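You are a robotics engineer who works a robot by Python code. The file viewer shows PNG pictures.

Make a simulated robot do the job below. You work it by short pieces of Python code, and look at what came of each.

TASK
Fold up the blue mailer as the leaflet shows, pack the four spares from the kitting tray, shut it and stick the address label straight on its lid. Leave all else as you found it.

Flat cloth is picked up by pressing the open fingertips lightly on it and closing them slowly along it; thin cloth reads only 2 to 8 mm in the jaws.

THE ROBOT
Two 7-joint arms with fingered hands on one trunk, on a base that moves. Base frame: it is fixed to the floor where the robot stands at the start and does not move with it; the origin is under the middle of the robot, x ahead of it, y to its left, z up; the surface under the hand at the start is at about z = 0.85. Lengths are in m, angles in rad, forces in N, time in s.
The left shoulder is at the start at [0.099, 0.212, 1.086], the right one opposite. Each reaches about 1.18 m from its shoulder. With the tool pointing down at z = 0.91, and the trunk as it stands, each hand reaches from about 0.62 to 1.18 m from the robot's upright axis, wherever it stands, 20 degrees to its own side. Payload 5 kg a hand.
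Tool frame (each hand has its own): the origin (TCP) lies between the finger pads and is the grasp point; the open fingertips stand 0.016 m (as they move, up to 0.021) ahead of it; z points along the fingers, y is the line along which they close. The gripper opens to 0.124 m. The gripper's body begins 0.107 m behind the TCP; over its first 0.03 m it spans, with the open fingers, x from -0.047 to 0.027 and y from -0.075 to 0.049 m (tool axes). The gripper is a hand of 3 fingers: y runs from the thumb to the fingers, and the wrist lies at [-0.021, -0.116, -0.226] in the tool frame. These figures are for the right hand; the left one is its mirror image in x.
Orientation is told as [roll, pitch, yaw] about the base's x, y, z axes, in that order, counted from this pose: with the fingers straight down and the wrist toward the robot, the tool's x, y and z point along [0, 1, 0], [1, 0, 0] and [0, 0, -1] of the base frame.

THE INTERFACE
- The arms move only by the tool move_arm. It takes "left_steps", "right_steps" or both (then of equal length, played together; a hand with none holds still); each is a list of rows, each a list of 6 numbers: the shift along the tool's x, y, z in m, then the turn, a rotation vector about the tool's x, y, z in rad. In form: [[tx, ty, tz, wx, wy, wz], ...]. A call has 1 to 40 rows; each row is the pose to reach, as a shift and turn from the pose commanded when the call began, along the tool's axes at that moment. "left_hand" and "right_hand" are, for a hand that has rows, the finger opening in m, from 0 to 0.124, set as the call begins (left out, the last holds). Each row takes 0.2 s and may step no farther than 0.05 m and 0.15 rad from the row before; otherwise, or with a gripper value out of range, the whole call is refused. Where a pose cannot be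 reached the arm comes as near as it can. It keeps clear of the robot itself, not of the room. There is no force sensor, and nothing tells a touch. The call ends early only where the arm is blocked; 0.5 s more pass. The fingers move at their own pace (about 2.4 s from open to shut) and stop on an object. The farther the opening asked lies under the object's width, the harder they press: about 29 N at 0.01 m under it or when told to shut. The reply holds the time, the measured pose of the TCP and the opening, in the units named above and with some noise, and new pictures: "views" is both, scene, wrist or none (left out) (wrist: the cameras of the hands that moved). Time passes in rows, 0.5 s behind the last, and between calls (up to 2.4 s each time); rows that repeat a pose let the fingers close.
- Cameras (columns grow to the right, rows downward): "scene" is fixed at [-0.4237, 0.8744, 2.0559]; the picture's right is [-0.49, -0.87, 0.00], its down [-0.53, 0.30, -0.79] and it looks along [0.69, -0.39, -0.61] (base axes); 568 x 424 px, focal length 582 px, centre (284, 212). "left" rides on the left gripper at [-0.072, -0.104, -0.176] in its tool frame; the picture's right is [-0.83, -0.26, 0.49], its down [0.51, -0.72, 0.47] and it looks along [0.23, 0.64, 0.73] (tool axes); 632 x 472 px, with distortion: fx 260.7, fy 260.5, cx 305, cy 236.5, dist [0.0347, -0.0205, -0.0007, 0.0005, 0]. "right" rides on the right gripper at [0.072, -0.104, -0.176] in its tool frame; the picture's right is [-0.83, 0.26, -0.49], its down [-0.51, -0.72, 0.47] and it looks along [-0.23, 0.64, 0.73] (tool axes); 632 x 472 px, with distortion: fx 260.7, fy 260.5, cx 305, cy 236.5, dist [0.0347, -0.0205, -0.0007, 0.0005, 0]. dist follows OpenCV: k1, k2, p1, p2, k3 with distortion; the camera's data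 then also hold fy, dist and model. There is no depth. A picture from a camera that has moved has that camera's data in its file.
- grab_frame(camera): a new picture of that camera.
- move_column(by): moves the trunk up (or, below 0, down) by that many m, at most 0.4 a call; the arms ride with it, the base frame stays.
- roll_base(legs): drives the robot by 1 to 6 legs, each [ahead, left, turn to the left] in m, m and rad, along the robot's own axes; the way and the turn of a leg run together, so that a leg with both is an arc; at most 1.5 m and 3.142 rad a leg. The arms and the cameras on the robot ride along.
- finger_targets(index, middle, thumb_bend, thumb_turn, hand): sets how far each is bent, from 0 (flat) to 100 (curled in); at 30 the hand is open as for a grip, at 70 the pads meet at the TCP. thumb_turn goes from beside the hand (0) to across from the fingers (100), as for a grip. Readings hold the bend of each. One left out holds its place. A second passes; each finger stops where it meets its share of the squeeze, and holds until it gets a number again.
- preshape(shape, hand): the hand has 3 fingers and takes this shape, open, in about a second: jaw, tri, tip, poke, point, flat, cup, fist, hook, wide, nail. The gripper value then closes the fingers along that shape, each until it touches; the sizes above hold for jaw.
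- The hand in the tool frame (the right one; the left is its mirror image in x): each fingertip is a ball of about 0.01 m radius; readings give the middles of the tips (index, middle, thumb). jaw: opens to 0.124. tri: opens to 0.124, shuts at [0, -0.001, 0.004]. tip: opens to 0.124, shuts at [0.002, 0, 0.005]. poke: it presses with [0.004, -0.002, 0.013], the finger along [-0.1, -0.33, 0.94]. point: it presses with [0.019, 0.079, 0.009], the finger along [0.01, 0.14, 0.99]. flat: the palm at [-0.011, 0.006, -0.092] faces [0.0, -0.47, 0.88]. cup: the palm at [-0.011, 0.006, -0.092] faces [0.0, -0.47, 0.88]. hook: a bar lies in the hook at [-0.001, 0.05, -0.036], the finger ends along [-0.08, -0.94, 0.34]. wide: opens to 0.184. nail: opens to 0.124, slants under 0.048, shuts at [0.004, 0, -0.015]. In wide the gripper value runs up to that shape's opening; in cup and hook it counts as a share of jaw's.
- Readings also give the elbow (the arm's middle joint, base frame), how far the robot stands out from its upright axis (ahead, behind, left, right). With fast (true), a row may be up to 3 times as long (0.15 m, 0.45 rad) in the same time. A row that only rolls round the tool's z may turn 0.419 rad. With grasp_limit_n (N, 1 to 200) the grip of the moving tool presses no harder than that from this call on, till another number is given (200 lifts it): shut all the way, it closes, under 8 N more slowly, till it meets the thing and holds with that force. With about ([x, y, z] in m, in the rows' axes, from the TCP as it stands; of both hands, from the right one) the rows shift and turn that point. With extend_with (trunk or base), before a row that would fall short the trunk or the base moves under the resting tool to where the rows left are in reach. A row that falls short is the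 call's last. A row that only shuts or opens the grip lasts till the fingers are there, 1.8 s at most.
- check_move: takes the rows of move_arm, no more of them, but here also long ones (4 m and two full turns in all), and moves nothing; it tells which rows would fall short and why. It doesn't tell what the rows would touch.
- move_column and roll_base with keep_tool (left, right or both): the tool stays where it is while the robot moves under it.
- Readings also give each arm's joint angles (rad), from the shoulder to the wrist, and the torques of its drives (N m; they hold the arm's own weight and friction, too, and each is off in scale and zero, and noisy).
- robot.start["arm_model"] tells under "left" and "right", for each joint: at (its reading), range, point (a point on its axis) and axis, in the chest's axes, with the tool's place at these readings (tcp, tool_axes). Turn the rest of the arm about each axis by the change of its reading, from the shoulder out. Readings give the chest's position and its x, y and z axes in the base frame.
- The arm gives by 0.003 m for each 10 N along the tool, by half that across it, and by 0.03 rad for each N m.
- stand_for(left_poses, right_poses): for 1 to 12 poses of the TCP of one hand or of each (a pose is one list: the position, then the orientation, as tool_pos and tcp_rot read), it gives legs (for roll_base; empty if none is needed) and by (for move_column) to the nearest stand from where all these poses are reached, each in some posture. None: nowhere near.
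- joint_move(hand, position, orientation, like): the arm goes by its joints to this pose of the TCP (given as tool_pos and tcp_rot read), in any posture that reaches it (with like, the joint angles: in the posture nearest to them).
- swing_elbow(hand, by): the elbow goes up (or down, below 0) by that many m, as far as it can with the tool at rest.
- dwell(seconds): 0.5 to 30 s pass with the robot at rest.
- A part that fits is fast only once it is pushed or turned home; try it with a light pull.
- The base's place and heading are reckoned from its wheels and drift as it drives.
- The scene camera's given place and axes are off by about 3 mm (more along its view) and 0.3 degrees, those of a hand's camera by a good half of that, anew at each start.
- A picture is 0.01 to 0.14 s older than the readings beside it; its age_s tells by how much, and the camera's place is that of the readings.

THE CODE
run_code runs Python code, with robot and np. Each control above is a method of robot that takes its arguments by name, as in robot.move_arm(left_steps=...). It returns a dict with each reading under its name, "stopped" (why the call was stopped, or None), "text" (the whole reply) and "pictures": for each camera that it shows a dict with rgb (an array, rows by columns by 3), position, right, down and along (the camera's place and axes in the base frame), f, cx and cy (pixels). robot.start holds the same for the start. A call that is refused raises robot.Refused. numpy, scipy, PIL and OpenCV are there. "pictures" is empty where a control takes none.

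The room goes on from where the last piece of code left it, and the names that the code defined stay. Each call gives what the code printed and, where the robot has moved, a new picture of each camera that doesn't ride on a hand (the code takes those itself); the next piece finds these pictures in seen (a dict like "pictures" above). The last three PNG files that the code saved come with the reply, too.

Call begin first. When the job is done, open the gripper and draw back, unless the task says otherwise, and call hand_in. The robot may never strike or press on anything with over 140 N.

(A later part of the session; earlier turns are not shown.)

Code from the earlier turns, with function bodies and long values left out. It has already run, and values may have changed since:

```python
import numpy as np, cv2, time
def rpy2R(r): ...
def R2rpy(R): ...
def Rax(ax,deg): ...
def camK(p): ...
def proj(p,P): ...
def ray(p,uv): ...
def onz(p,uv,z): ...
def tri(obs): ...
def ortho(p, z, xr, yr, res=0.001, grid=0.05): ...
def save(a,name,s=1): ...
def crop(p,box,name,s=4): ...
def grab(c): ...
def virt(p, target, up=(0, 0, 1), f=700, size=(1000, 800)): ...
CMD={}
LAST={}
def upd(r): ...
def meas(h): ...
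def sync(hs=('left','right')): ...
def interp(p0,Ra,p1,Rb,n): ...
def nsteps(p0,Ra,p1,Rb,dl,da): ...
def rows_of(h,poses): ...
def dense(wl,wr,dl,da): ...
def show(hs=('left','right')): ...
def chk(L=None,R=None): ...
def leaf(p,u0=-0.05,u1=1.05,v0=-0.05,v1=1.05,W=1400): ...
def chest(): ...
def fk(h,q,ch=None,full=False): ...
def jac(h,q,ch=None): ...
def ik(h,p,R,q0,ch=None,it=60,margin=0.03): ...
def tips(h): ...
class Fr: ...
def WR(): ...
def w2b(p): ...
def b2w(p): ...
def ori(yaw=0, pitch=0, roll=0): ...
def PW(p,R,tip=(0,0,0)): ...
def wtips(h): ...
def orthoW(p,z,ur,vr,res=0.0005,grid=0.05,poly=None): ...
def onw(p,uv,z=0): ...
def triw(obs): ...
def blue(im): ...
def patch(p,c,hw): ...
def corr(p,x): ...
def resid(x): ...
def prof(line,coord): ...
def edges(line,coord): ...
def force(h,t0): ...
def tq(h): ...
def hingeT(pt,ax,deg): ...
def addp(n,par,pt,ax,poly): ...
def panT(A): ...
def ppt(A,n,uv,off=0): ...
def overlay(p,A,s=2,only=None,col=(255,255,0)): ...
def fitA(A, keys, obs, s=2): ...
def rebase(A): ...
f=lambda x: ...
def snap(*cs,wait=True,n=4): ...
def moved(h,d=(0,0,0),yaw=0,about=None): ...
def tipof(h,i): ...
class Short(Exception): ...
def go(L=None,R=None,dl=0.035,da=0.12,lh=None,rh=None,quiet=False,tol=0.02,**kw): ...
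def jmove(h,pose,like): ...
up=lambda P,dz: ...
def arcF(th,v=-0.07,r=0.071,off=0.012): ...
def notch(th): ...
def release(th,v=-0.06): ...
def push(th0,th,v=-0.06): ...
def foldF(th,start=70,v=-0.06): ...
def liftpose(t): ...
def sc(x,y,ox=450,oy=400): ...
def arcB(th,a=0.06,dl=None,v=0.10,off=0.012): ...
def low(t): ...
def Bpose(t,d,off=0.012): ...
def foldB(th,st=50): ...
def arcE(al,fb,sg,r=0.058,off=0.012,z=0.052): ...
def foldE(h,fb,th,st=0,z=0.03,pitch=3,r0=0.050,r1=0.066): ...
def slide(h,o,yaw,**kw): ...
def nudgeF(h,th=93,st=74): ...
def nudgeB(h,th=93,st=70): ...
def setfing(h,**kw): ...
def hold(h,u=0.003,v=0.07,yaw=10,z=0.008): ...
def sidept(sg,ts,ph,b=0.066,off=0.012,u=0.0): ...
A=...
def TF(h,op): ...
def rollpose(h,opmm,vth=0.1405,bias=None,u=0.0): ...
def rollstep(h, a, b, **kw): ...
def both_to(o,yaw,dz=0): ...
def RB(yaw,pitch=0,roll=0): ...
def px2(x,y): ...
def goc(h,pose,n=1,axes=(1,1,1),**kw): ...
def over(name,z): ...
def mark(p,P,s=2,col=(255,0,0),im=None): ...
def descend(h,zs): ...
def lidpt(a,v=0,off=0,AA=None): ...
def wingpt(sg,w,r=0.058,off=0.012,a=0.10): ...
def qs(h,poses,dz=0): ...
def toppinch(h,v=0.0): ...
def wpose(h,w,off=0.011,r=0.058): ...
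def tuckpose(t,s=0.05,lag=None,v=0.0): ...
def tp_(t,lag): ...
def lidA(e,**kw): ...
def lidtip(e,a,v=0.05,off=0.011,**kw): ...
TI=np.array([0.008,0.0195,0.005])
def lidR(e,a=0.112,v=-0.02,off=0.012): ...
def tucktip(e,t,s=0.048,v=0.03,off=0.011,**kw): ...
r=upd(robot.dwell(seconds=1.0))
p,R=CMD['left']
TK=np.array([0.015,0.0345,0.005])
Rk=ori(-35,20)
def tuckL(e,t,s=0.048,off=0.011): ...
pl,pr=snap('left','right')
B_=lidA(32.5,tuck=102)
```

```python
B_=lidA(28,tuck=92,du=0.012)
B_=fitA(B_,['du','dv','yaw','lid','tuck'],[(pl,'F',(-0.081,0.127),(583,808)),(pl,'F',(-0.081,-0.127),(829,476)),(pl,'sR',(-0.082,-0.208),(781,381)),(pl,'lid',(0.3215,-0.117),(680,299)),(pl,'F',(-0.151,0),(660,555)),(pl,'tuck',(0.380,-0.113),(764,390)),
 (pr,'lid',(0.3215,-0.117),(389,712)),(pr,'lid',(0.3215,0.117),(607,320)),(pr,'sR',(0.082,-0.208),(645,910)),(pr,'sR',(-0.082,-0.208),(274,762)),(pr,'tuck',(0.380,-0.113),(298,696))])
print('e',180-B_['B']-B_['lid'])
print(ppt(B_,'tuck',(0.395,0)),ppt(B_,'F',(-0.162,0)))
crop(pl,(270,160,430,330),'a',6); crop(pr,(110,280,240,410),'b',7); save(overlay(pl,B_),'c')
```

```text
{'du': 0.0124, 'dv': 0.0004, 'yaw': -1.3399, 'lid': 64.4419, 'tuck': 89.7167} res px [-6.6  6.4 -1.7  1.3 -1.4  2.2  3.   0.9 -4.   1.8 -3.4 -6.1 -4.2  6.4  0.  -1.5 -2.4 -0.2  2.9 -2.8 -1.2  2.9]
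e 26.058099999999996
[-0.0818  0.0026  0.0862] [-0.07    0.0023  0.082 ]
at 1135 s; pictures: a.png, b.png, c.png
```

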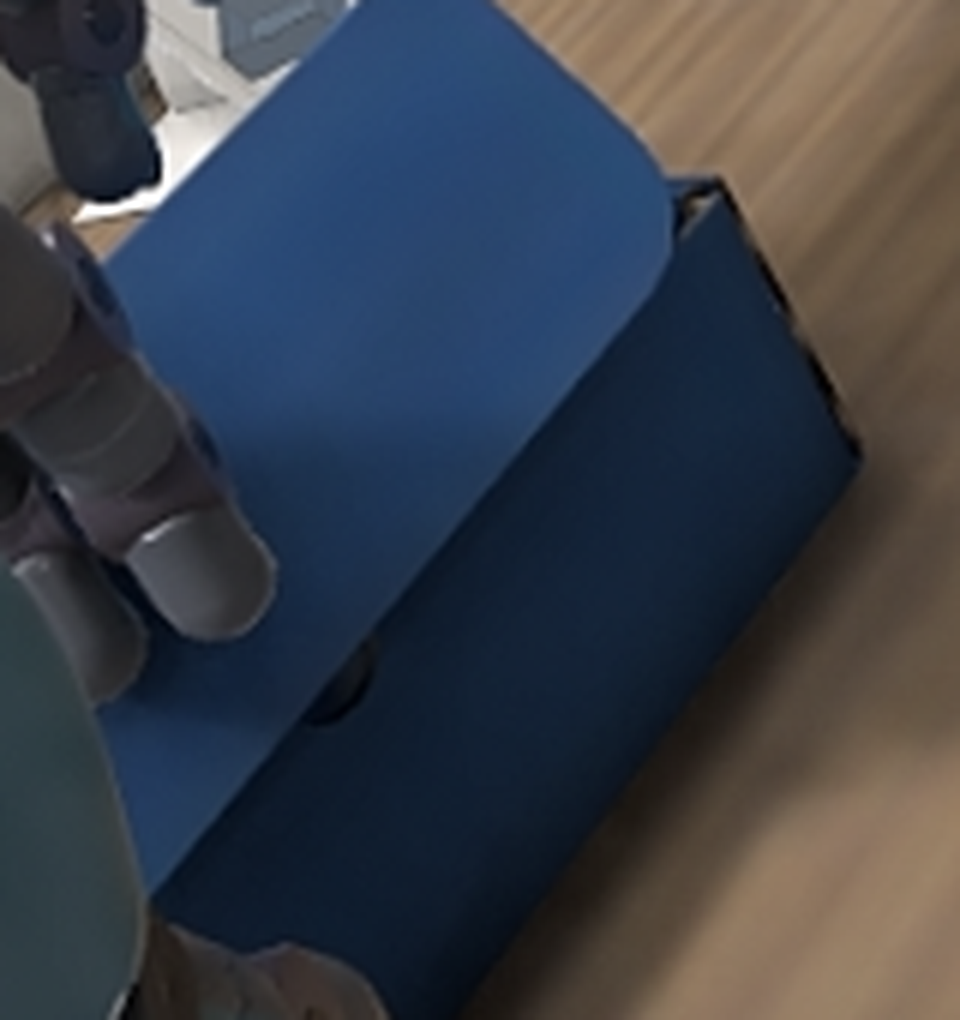

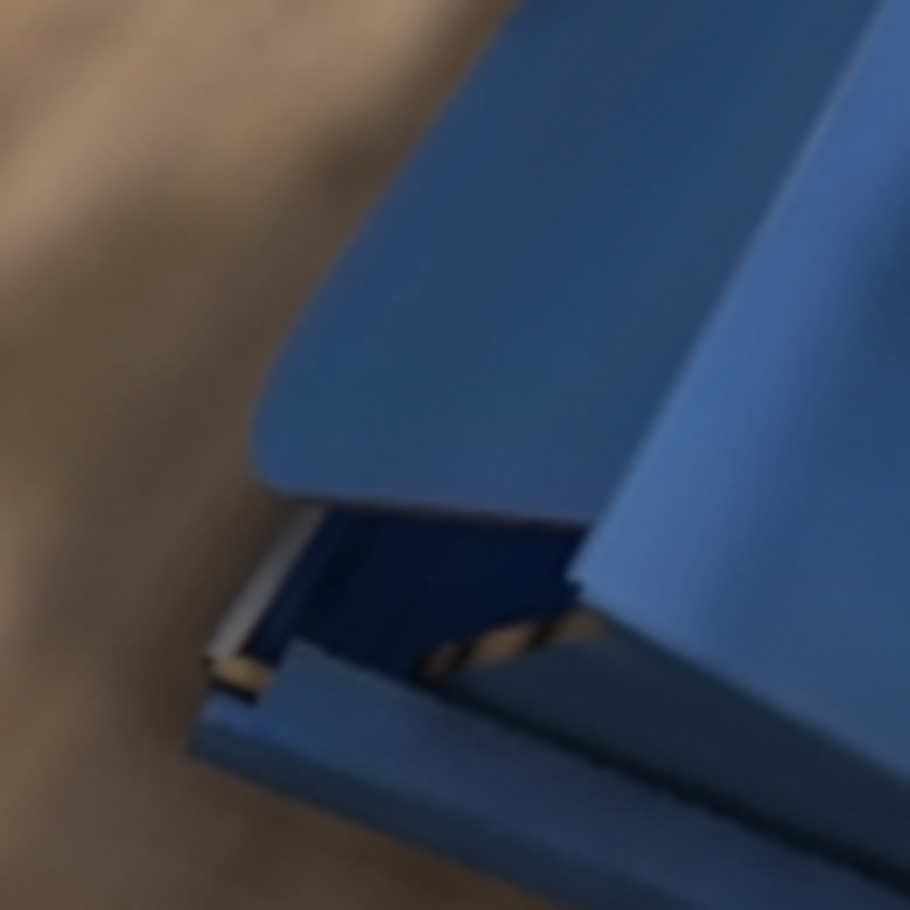

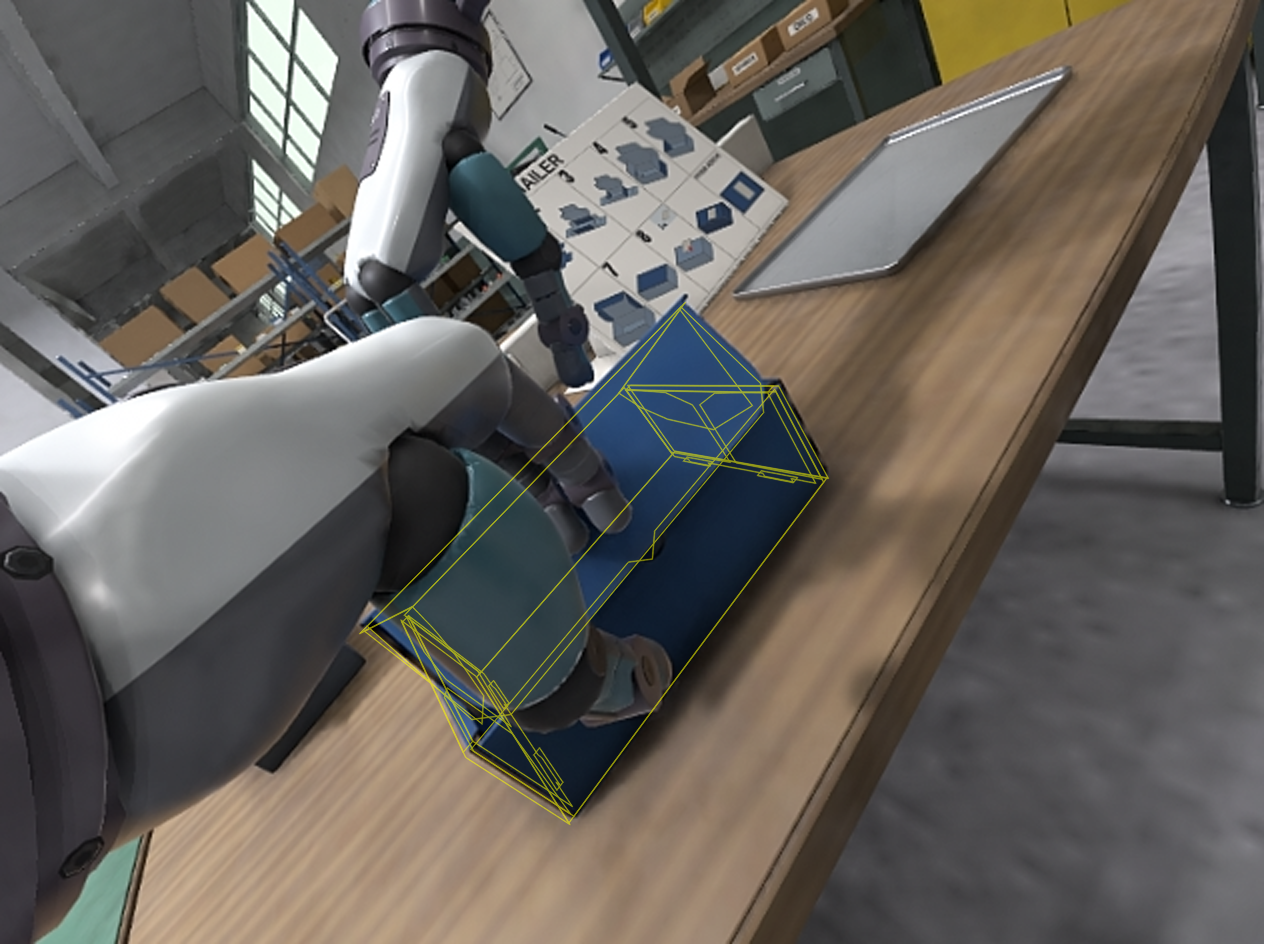

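```python
A.update(du=0.0115,dv=0.0004,yaw=-1.2); rebase(A)
Rr=ori(90,0)
def lidR(e,a=0.112,v=-0.02,off=0.012): return PW(lidtip(e,a,v=v,off=off),Rr,TI)
go(R=[moved('right',(0,0,0.012)),lidR(27,0.03,0.02,0.03)],dl=0.015)
t0r=tq('right')
for off in (0.018,0.013,0.009,0.005):
    go(R=lidR(27,0.03,0.02,off),dl=0.004,quiet=True); print(off,wtips('right')[0],force('right',t0r))
pl,pr=snap('left','right'); B_=lidA(26.5,tuck=90)
save(overlay(pl,B_),'a'); save(overlay(pr,B_),'b')
```

```text
W [0.6918 0.1519 0.85  ] 5.8
right pos [0.7714 0.1602 0.9772] err [ 3.4  0.1 -0.1] rot err [-0.4  0.1  0.3] open 0.0209 q [2.147, 0.368, -1.339, 1.19, 1.901, -1.292, -0.757]
0.018 [0.0655 0.0185 0.11  ] [ 0.2442 -0.9101  0.289 ]
0.013 [0.062  0.0182 0.1061] [-3.6634  0.2095 -2.3766]
0.009 [0.0625 0.02   0.1069] [-6.2826 -1.6351 -9.9628]
0.005 [0.0611 0.0193 0.1045] [ -4.8813   0.0539 -10.0484]
at 1142 s; pictures: scene, a.png, b.png
```

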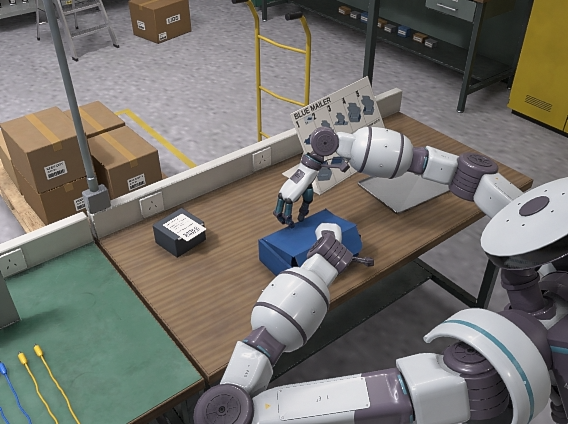

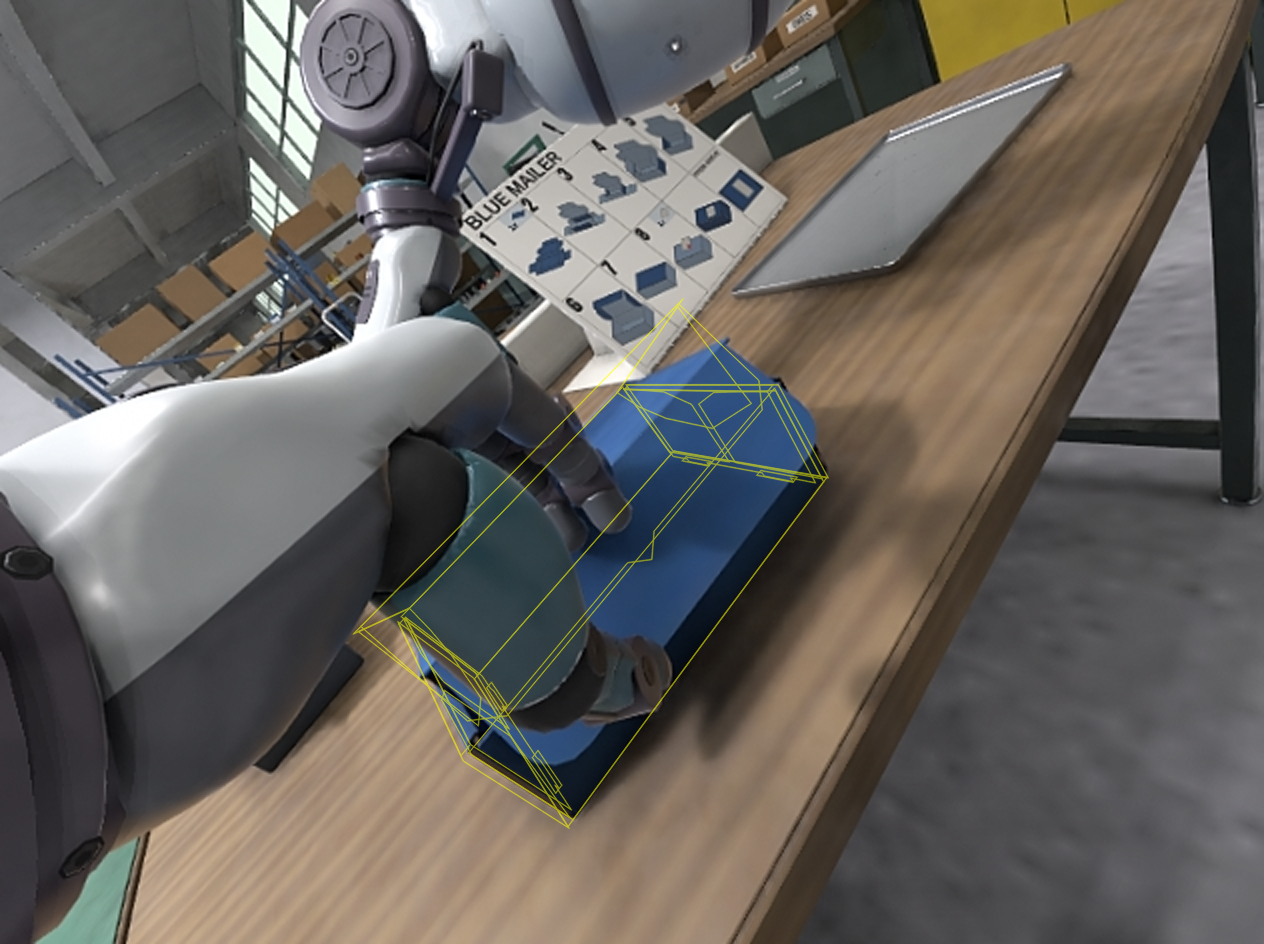

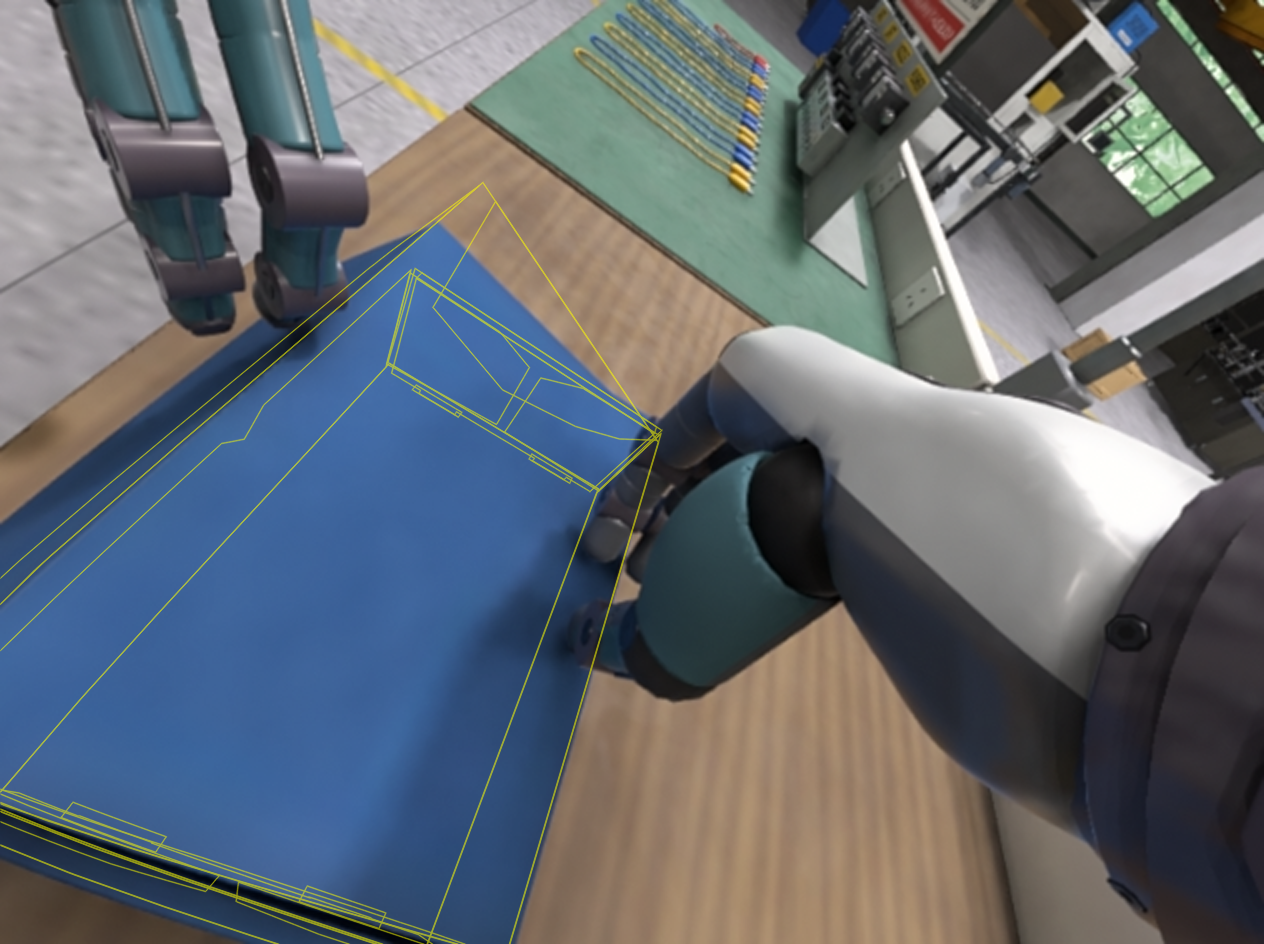

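```python
p,R=CMD['left']
go(L=(p+WR()@[-0.03,0.0,0.03],R),dl=0.01,quiet=True)
go(L=PW((-0.13,0.17,0.2),ori(-50,10)),quiet=True)
go(R=[moved('right',(0,0,0.012)),moved('right',(0,0,0.06))],dl=0.005,quiet=True)
upd(robot.dwell(seconds=1.0))
pl,pr,ps=snap('left','right','scene'); B_=lidA(45,tuck=67)
save(overlay(pl,B_),'a'); save(overlay(pr,B_),'b')
```

```text
at 1152 s; pictures: scene, a.png, b.png
```

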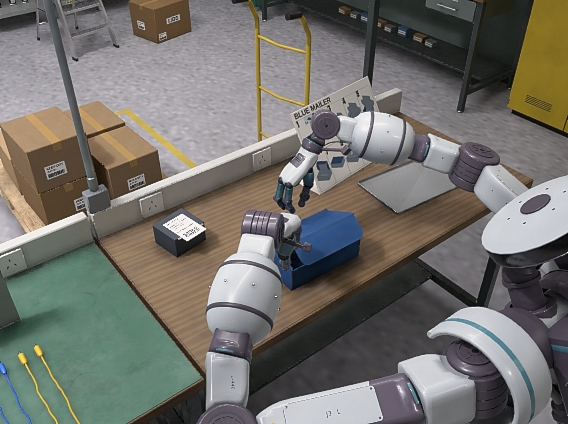

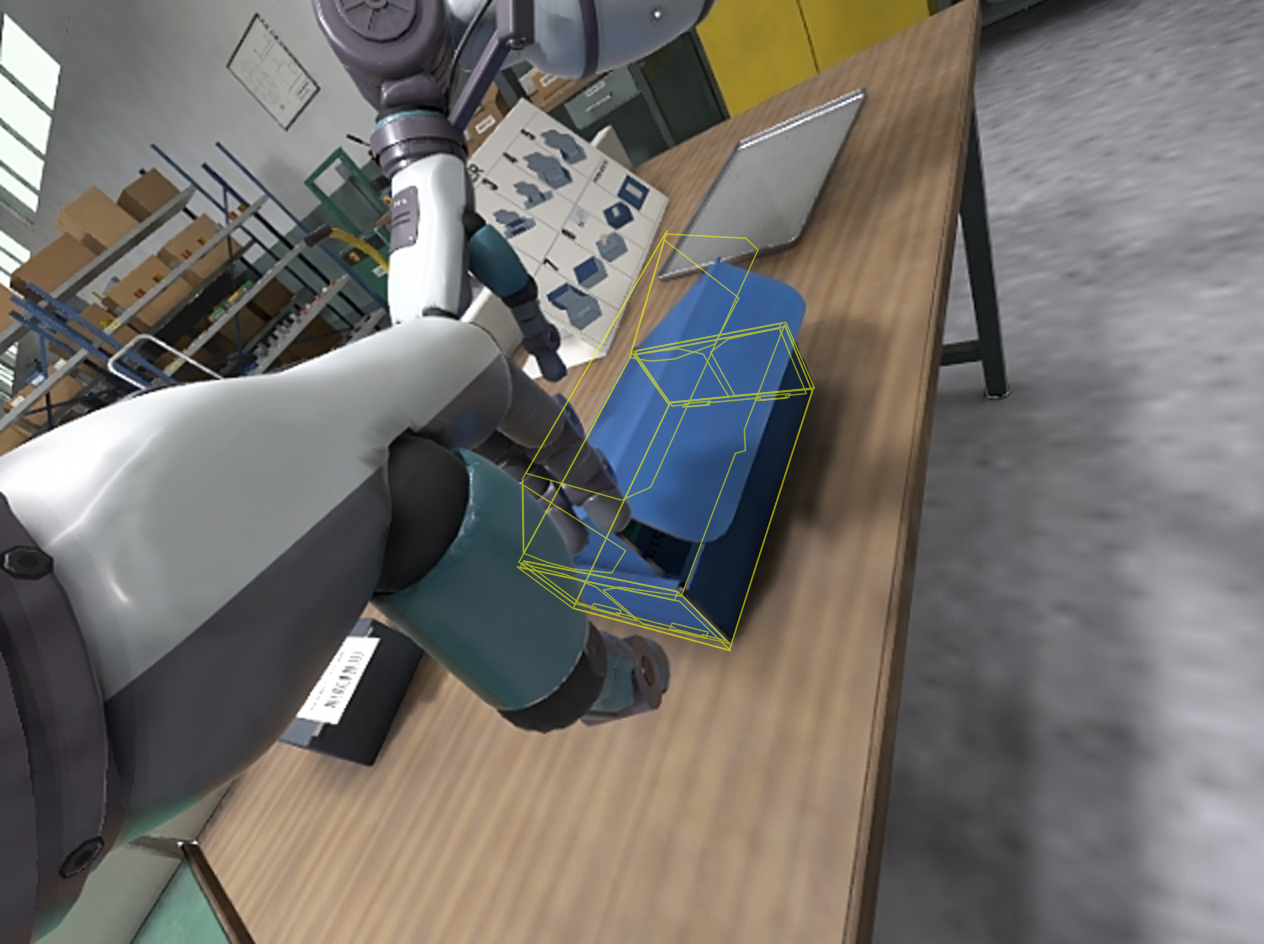

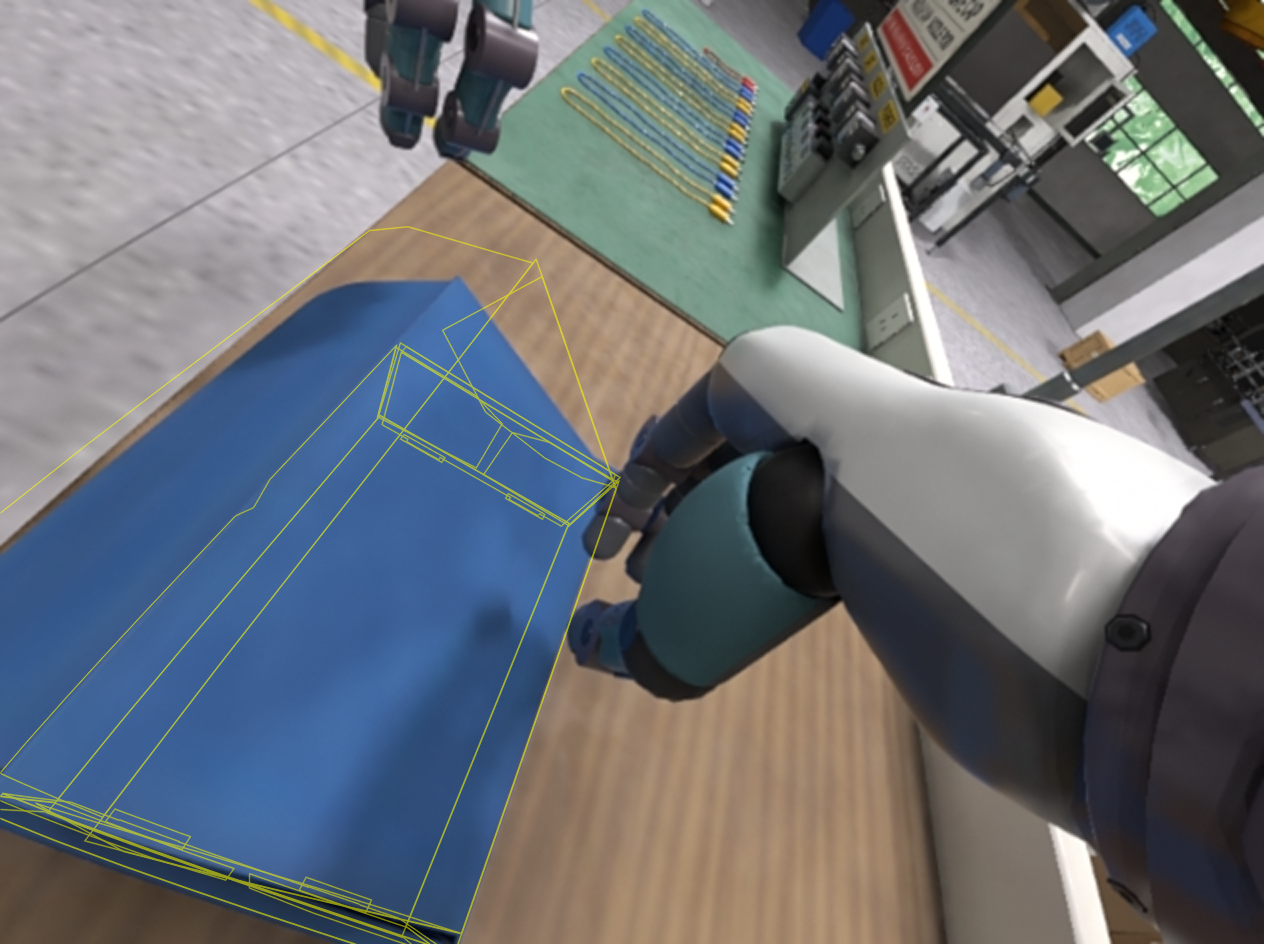

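```python
B_=lidA(29,tuck=67)
B_=fitA(B_,['du','dv','yaw','lid','tuck'],[(pl,'F',(-0.081,0.127),(729,647)),(pl,'F',(-0.081,-0.127),(811,387)),(pl,'lid',(0.3215,-0.117),(719,260)),(pl,'tuck',(0.391,-0.108),(802,295)),(pl,'tuck',(0.391,0.108),(720,537)),(pr,'lid',(0.3215,0.117),(458,277)),(pr,'tuck',(0.391,0.108),(322,292)),(pl,'sL',(-0.082,0.208),(681,590)),(pr,'B',(0.162,-0.11),(461,928))])
print('e',180-B_['B']-B_['lid'])
print(ppt(B_,'tuck',(0.395,0)),ppt(B_,'F',(-0.162,0)))
save(overlay(pl,B_)[200:700,450:900],'a',2)
```

```text
{'du': -0.0006, 'dv': -0.0047, 'yaw': 0.5755, 'lid': 61.9462, 'tuck': 66.0201} res px [ 2.4 -2.6  1.1 -1.4  0.4 -1.9  1.7 -1.9 -2.2  2.6 -2.1  3.5  2.7 -1.2  1.9  1.6  1.8 -0.7]
e 28.553800000000003
[-0.1173 -0.0059  0.1135] [-0.083  -0.0055  0.082 ]
at 1152 s; pictures: a.png
```

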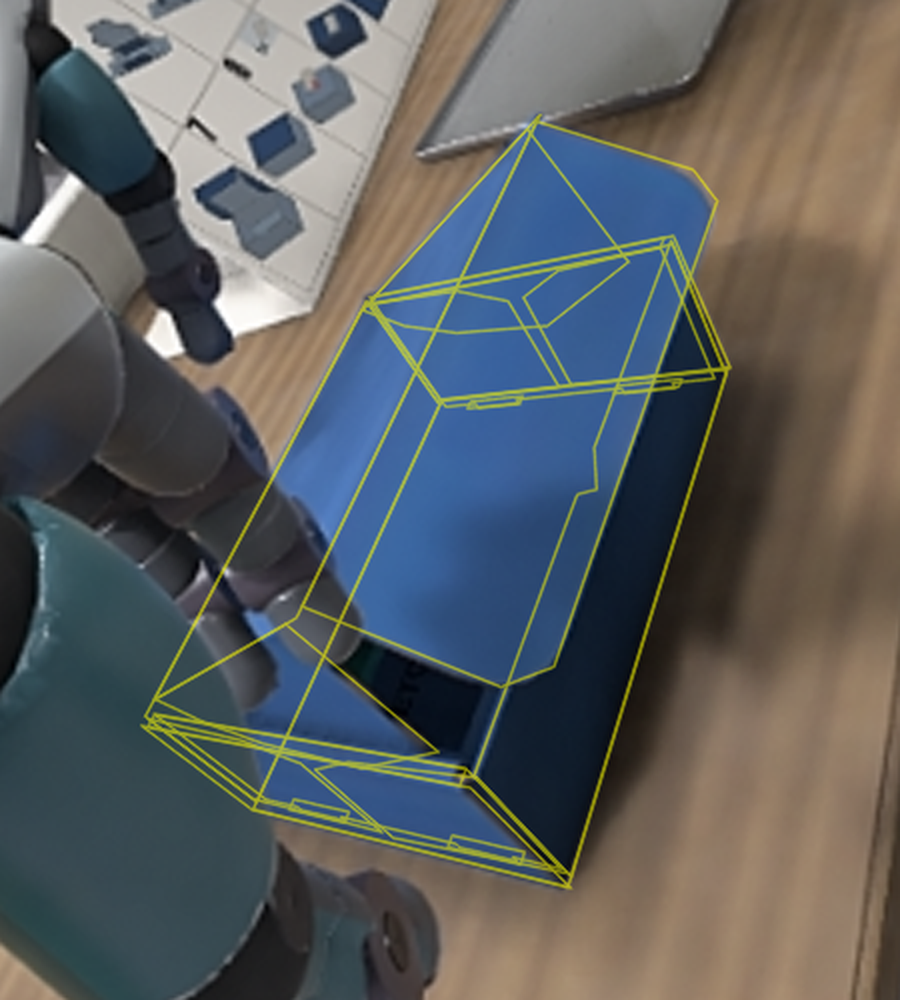

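```python
A.update(du=-0.0006,dv=-0.004,yaw=0.5,tuck=66,lid=62); rebase(A)
Rb=ori(86.4,0,10); TIb=np.array([0.0085,0.052,0.005])
go(R=[PW((0.125,0.01,0.17),Rb,TIb),PW((0.108,0.01,0.052),Rb,TIb)],rh=0.085,dl=0.02)
print(wtips('right'))
e_=wtips('right')[0]-np.array([0.0945,0.01,0.052])
go(R=(CMD['right'][0]-WR()@e_,Rb),dl=0.004,quiet=True); print(wtips('right'))
TT=np.array([0.0,-0.0555,0.003])
def thumbL(u,z,pitch,v=0.0,yaw=-12): return PW((u,v,z),ori(yaw,pitch),TT)
qs('left',[thumbL(-0.15,0.17,28,0.12,-30),thumbL(-0.138,0.15,32),thumbL(-0.138,0.10,32),thumbL(-0.082,0.098,25),thumbL(-0.082,0.096,10)])
pl,pr=snap('left','right'); save(overlay(pl,A),'a'); save(overlay(pr,A),'b')
```

```text
W [0.6916 0.1478 0.85  ] 6.3
right pos [0.8117 0.1169 0.9034] err [ 2.1 -1.2 -2. ] rot err [ 0.1  0.1 -0.3] open 0.0829 q [2.049, 0.311, -1.311, 0.915, 1.95, -1.396, -0.873]
[[ 0.1095  0.0078  0.0501]
 [ 0.133   0.008   0.0454]
 [ 0.1116 -0.097   0.0498]]
[[ 0.094   0.0111  0.0528]
 [ 0.1175  0.0113  0.0481]
 [ 0.0963 -0.0937  0.0525]]
left [ 1.85  1.2  -1.04  2.36  0.95 -0.89  0.77] 0.0
left [ 1.85  0.81 -1.13  2.41  0.43 -1.46  1.21] 0.0
left [ 1.77  0.82 -1.19  2.41  0.31 -1.42  1.23] 0.0001
left [ 1.82  0.77 -1.18  2.23  0.48 -1.36  1.14] 0.0001
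left [ 1.89  0.71 -1.17  2.09  0.78 -1.45  1.04] 0.0
at 1156 s; pictures: scene, a.png, b.png
```

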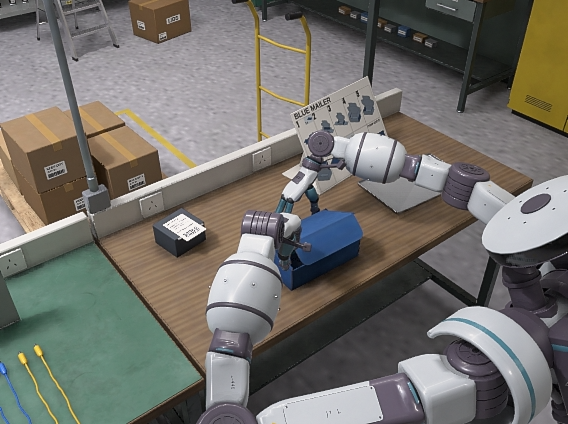

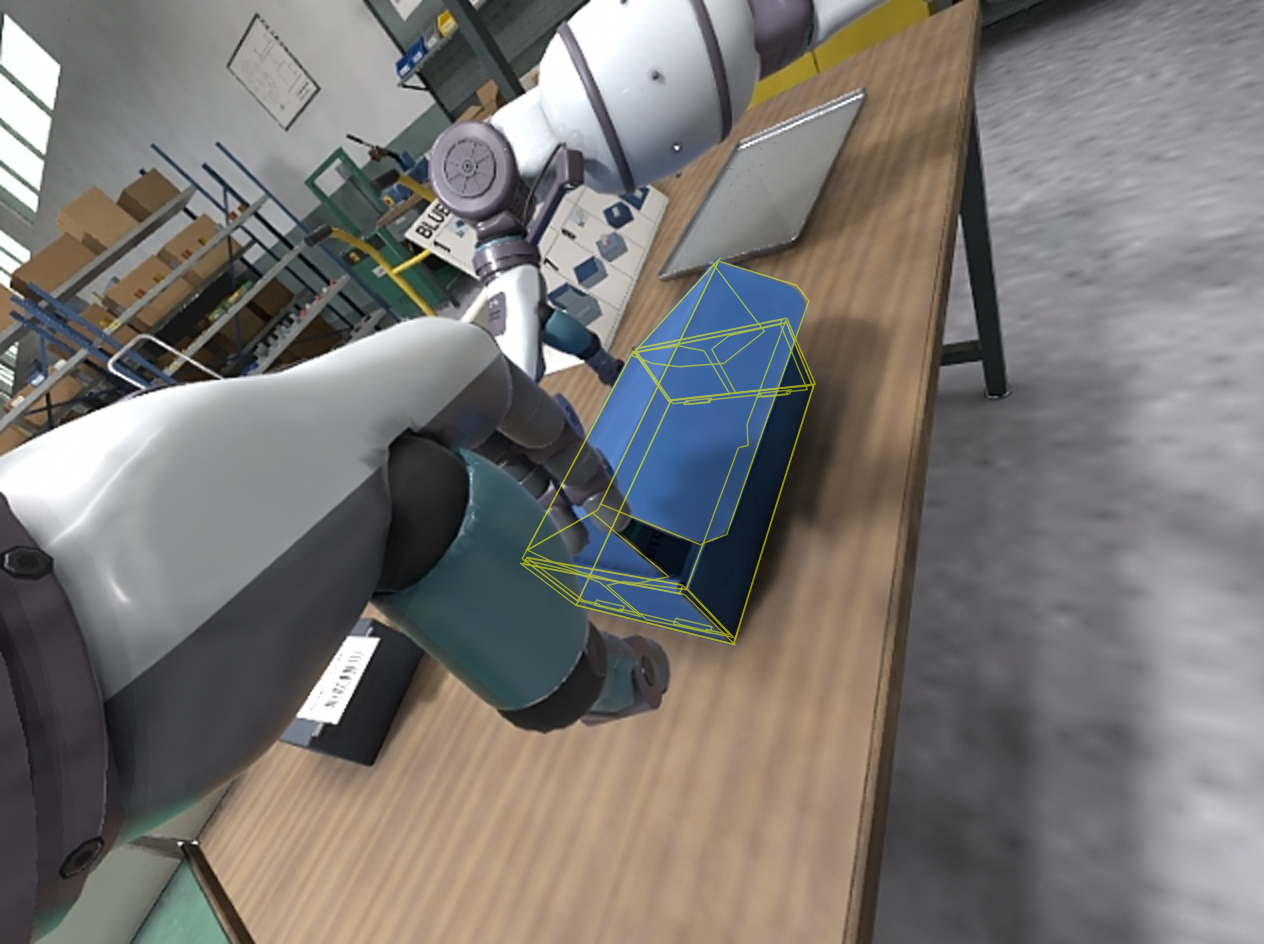

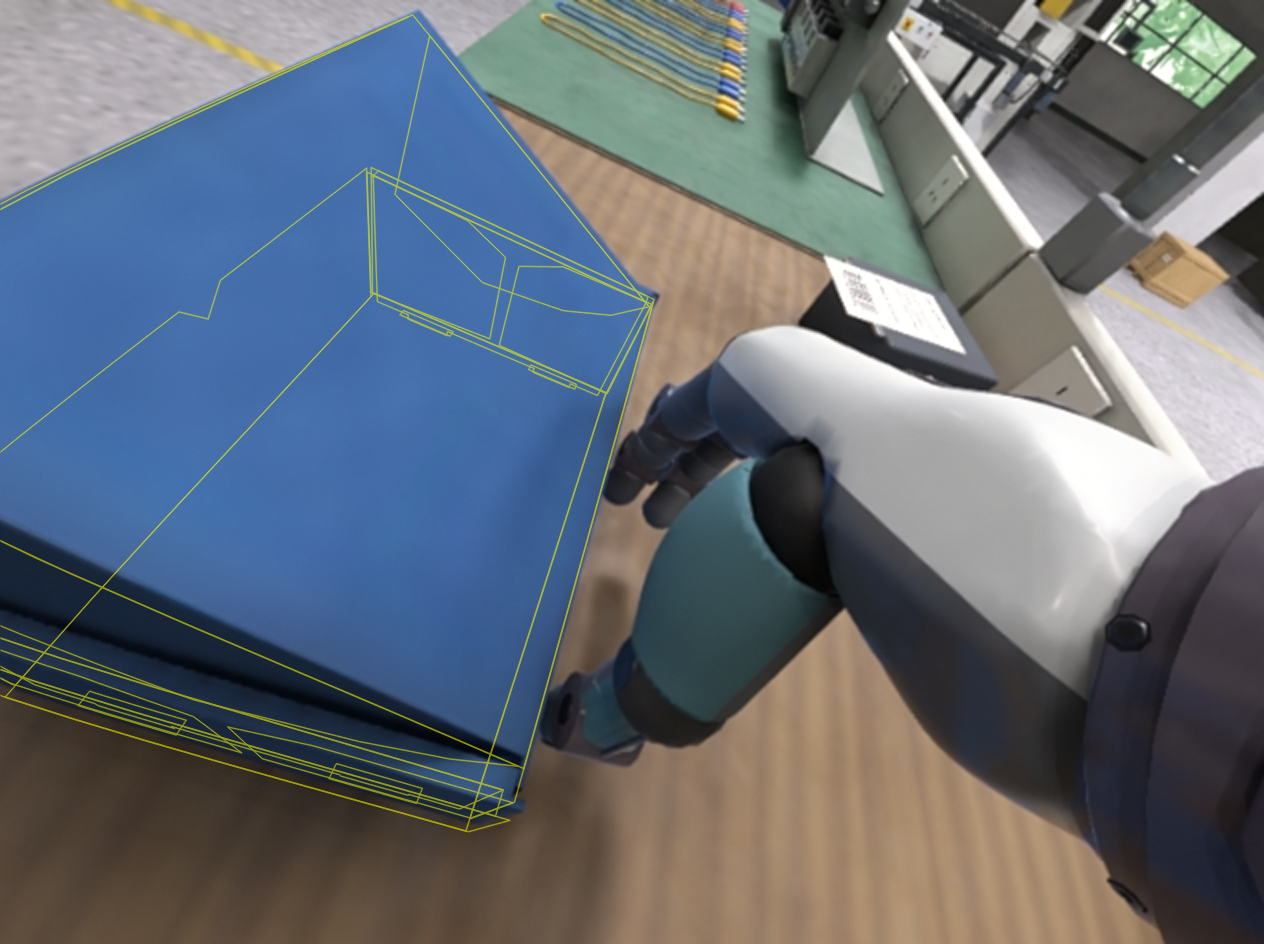

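```python
TT=np.array([0.0,-0.0645,0.003])
go(L=[thumbL(-0.15,0.19,28,0.10,-30),thumbL(-0.140,0.16,32),thumbL(-0.138,0.103,32)],lh=0.11,dl=0.02)
print(wtips('left'),LAST['left_fingertips'])
pl=snap('left'); save(overlay(pl,A),'a')
go(L=[thumbL(-0.128,0.103,32),thumbL(-0.105,0.103,29)],dl=0.004)
print(wtips('left'),wtips('right'))
pl,pr=snap('left','right'); B_=lidA(32,tuck=84)
save(overlay(pl,B_),'b'); save(overlay(pr,B_),'c')
```

```text
left pos [0.6086 0.1267 0.9863] err [ 1.3 -0.7 -3.4] rot err [-0.1  0.  -0.1] open 0.1108 q [1.801, 0.815, -1.19, 2.391, 0.337, -1.405, 1.23]
[[-0.0304 -0.0312  0.1662]
 [-0.0258 -0.0085  0.1657]
 [-0.1374 -0.0012  0.0975]] [[-0.0076, 0.0644, 0.005], [0.0156, 0.064, 0.0052], [-0.0005, -0.066, 0.0045]]
left pos [0.6421 0.1317 0.9861] err [ 0.1  0.9 -0.8] rot err [ 0.1 -0.1 -0.1] open 0.1115 q [1.827, 0.792, -1.187, 2.293, 0.412, -1.365, 1.182]
[[ 0.0048 -0.0304  0.163 ]
 [ 0.0094 -0.0077  0.1627]
 [-0.1054  0.0007  0.1001]] [[ 0.0938  0.0114  0.053 ]
 [ 0.1173  0.0116  0.0483]
 [ 0.0962 -0.0934  0.0527]]
at 1163 s; pictures: scene, a.png, b.png, c.png
```

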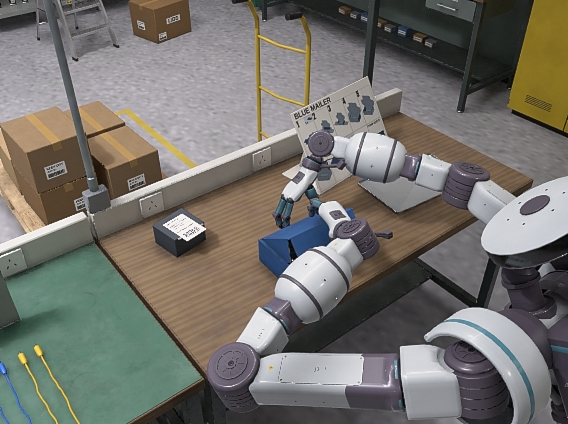

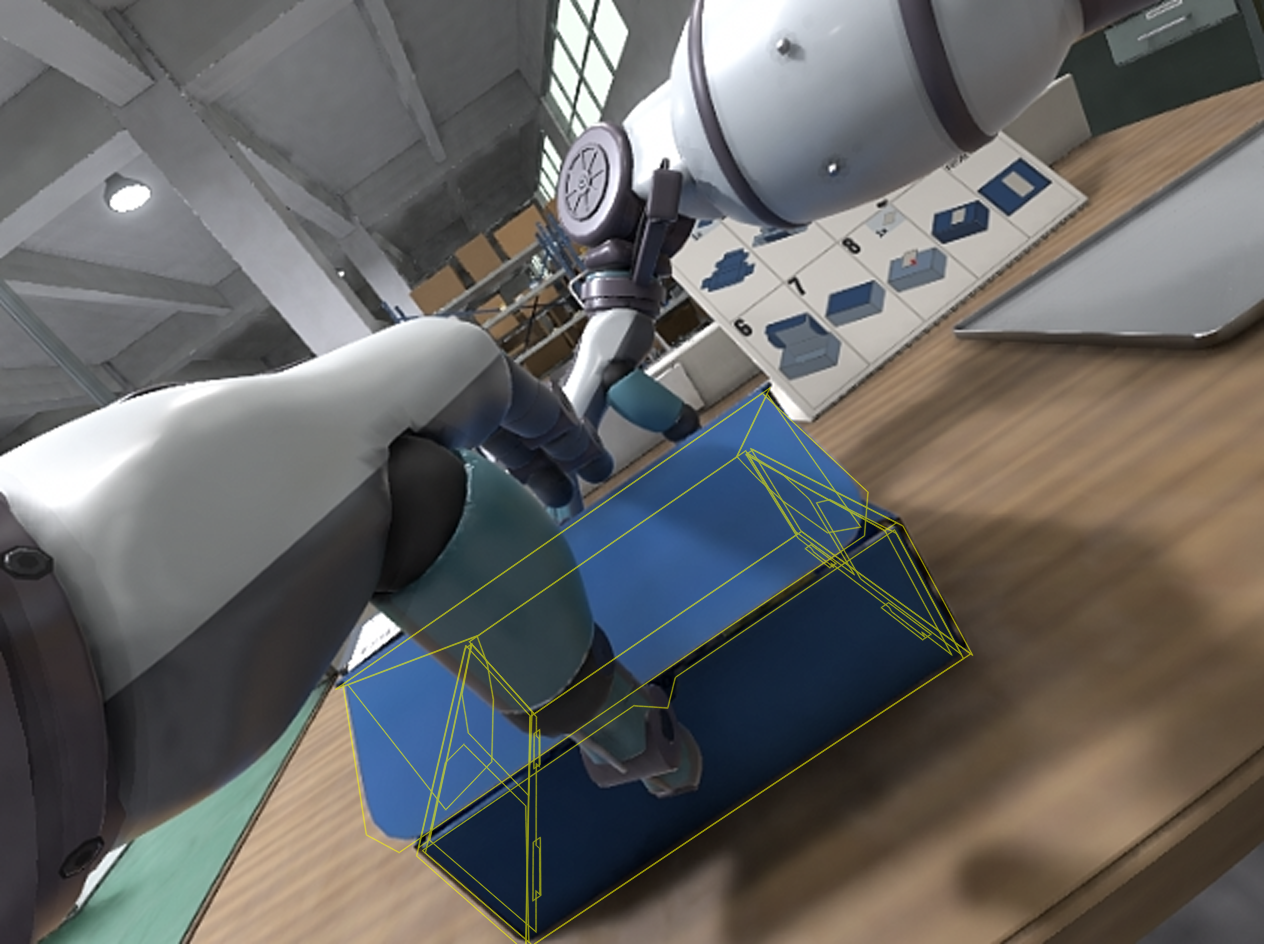

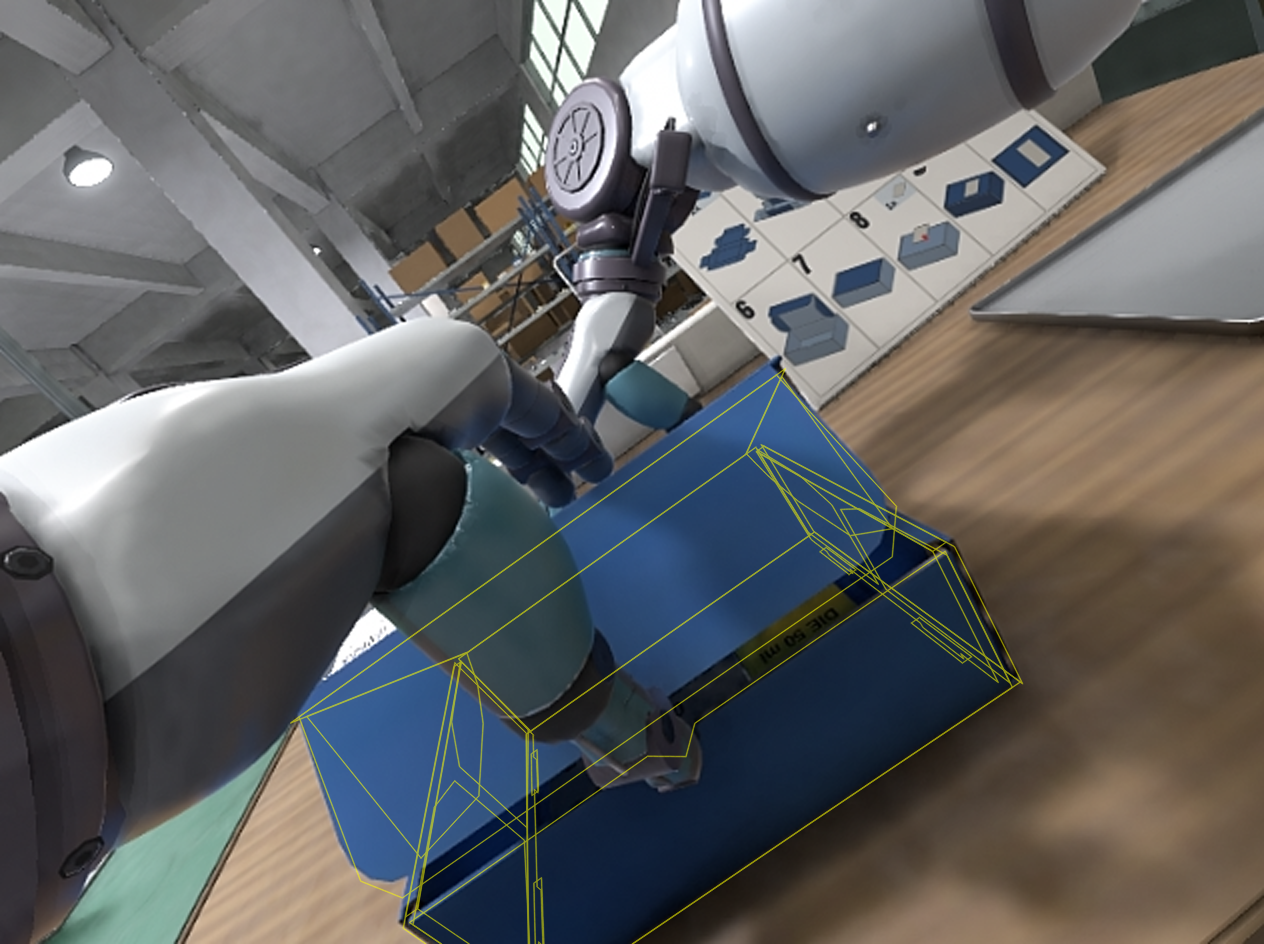

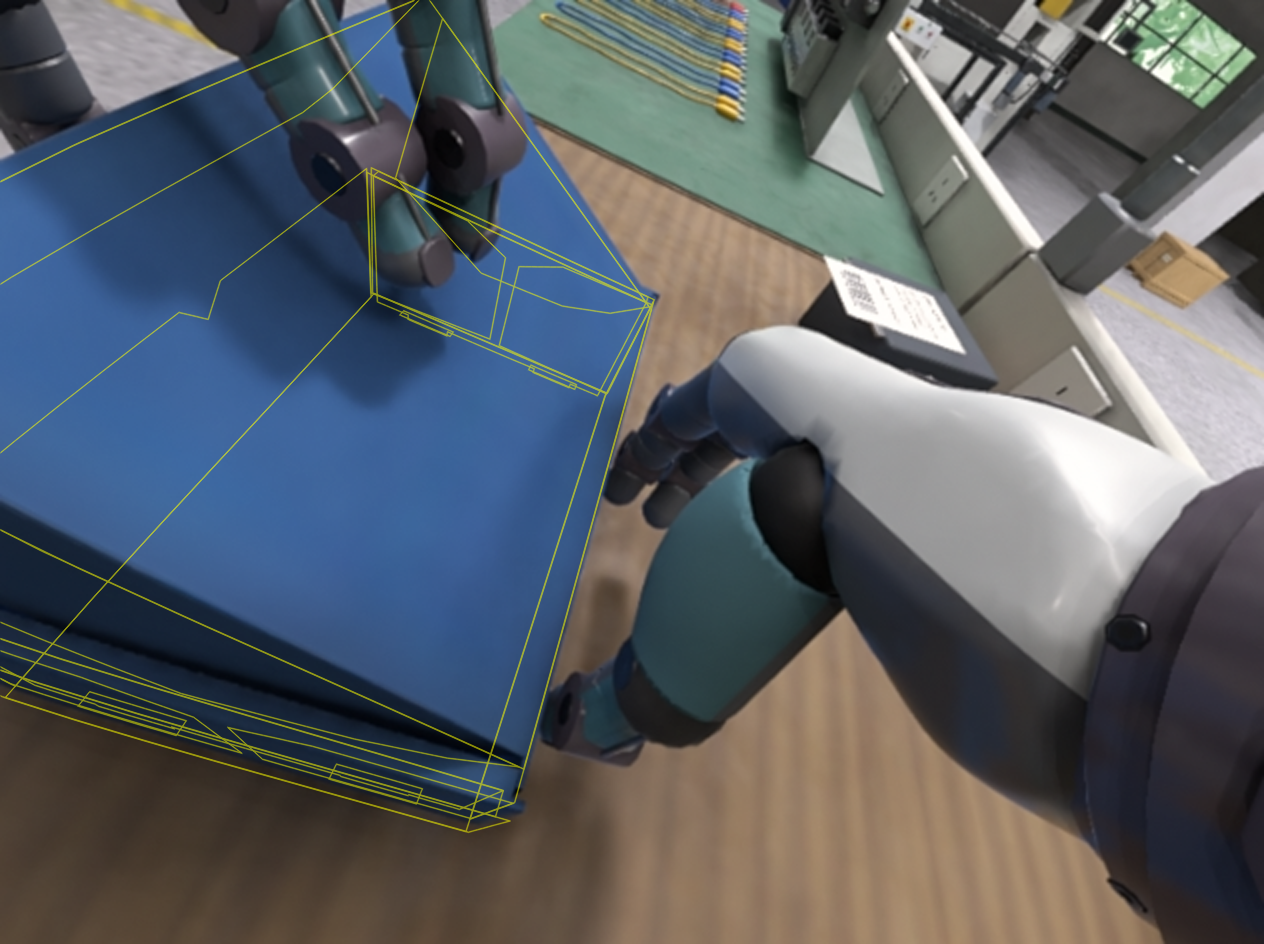

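```python
go(L=[thumbL(-0.092,0.103,26),thumbL(-0.079,0.102,23)],dl=0.004)
print(wtips('left'),wtips('right'))
pl,pr=snap('left','right'); B_=lidA(37,tuck=104)
save(overlay(pl,B_),'b'); save(overlay(pr,B_),'c')
```

```text
left pos [0.6706 0.1335 0.9784] err [-0.4  0.1 -1.6] rot err [-0.3 -0.1  0. ] open 0.1104 q [1.859, 0.757, -1.183, 2.183, 0.543, -1.353, 1.122]
[[ 0.0358 -0.0319  0.1491]
 [ 0.0404 -0.0092  0.1486]
 [-0.0806 -0.0003  0.0988]] [[ 0.0939  0.0113  0.053 ]
 [ 0.1174  0.0115  0.0483]
 [ 0.0962 -0.0935  0.0527]]
at 1165 s; pictures: scene, b.png, c.png
```

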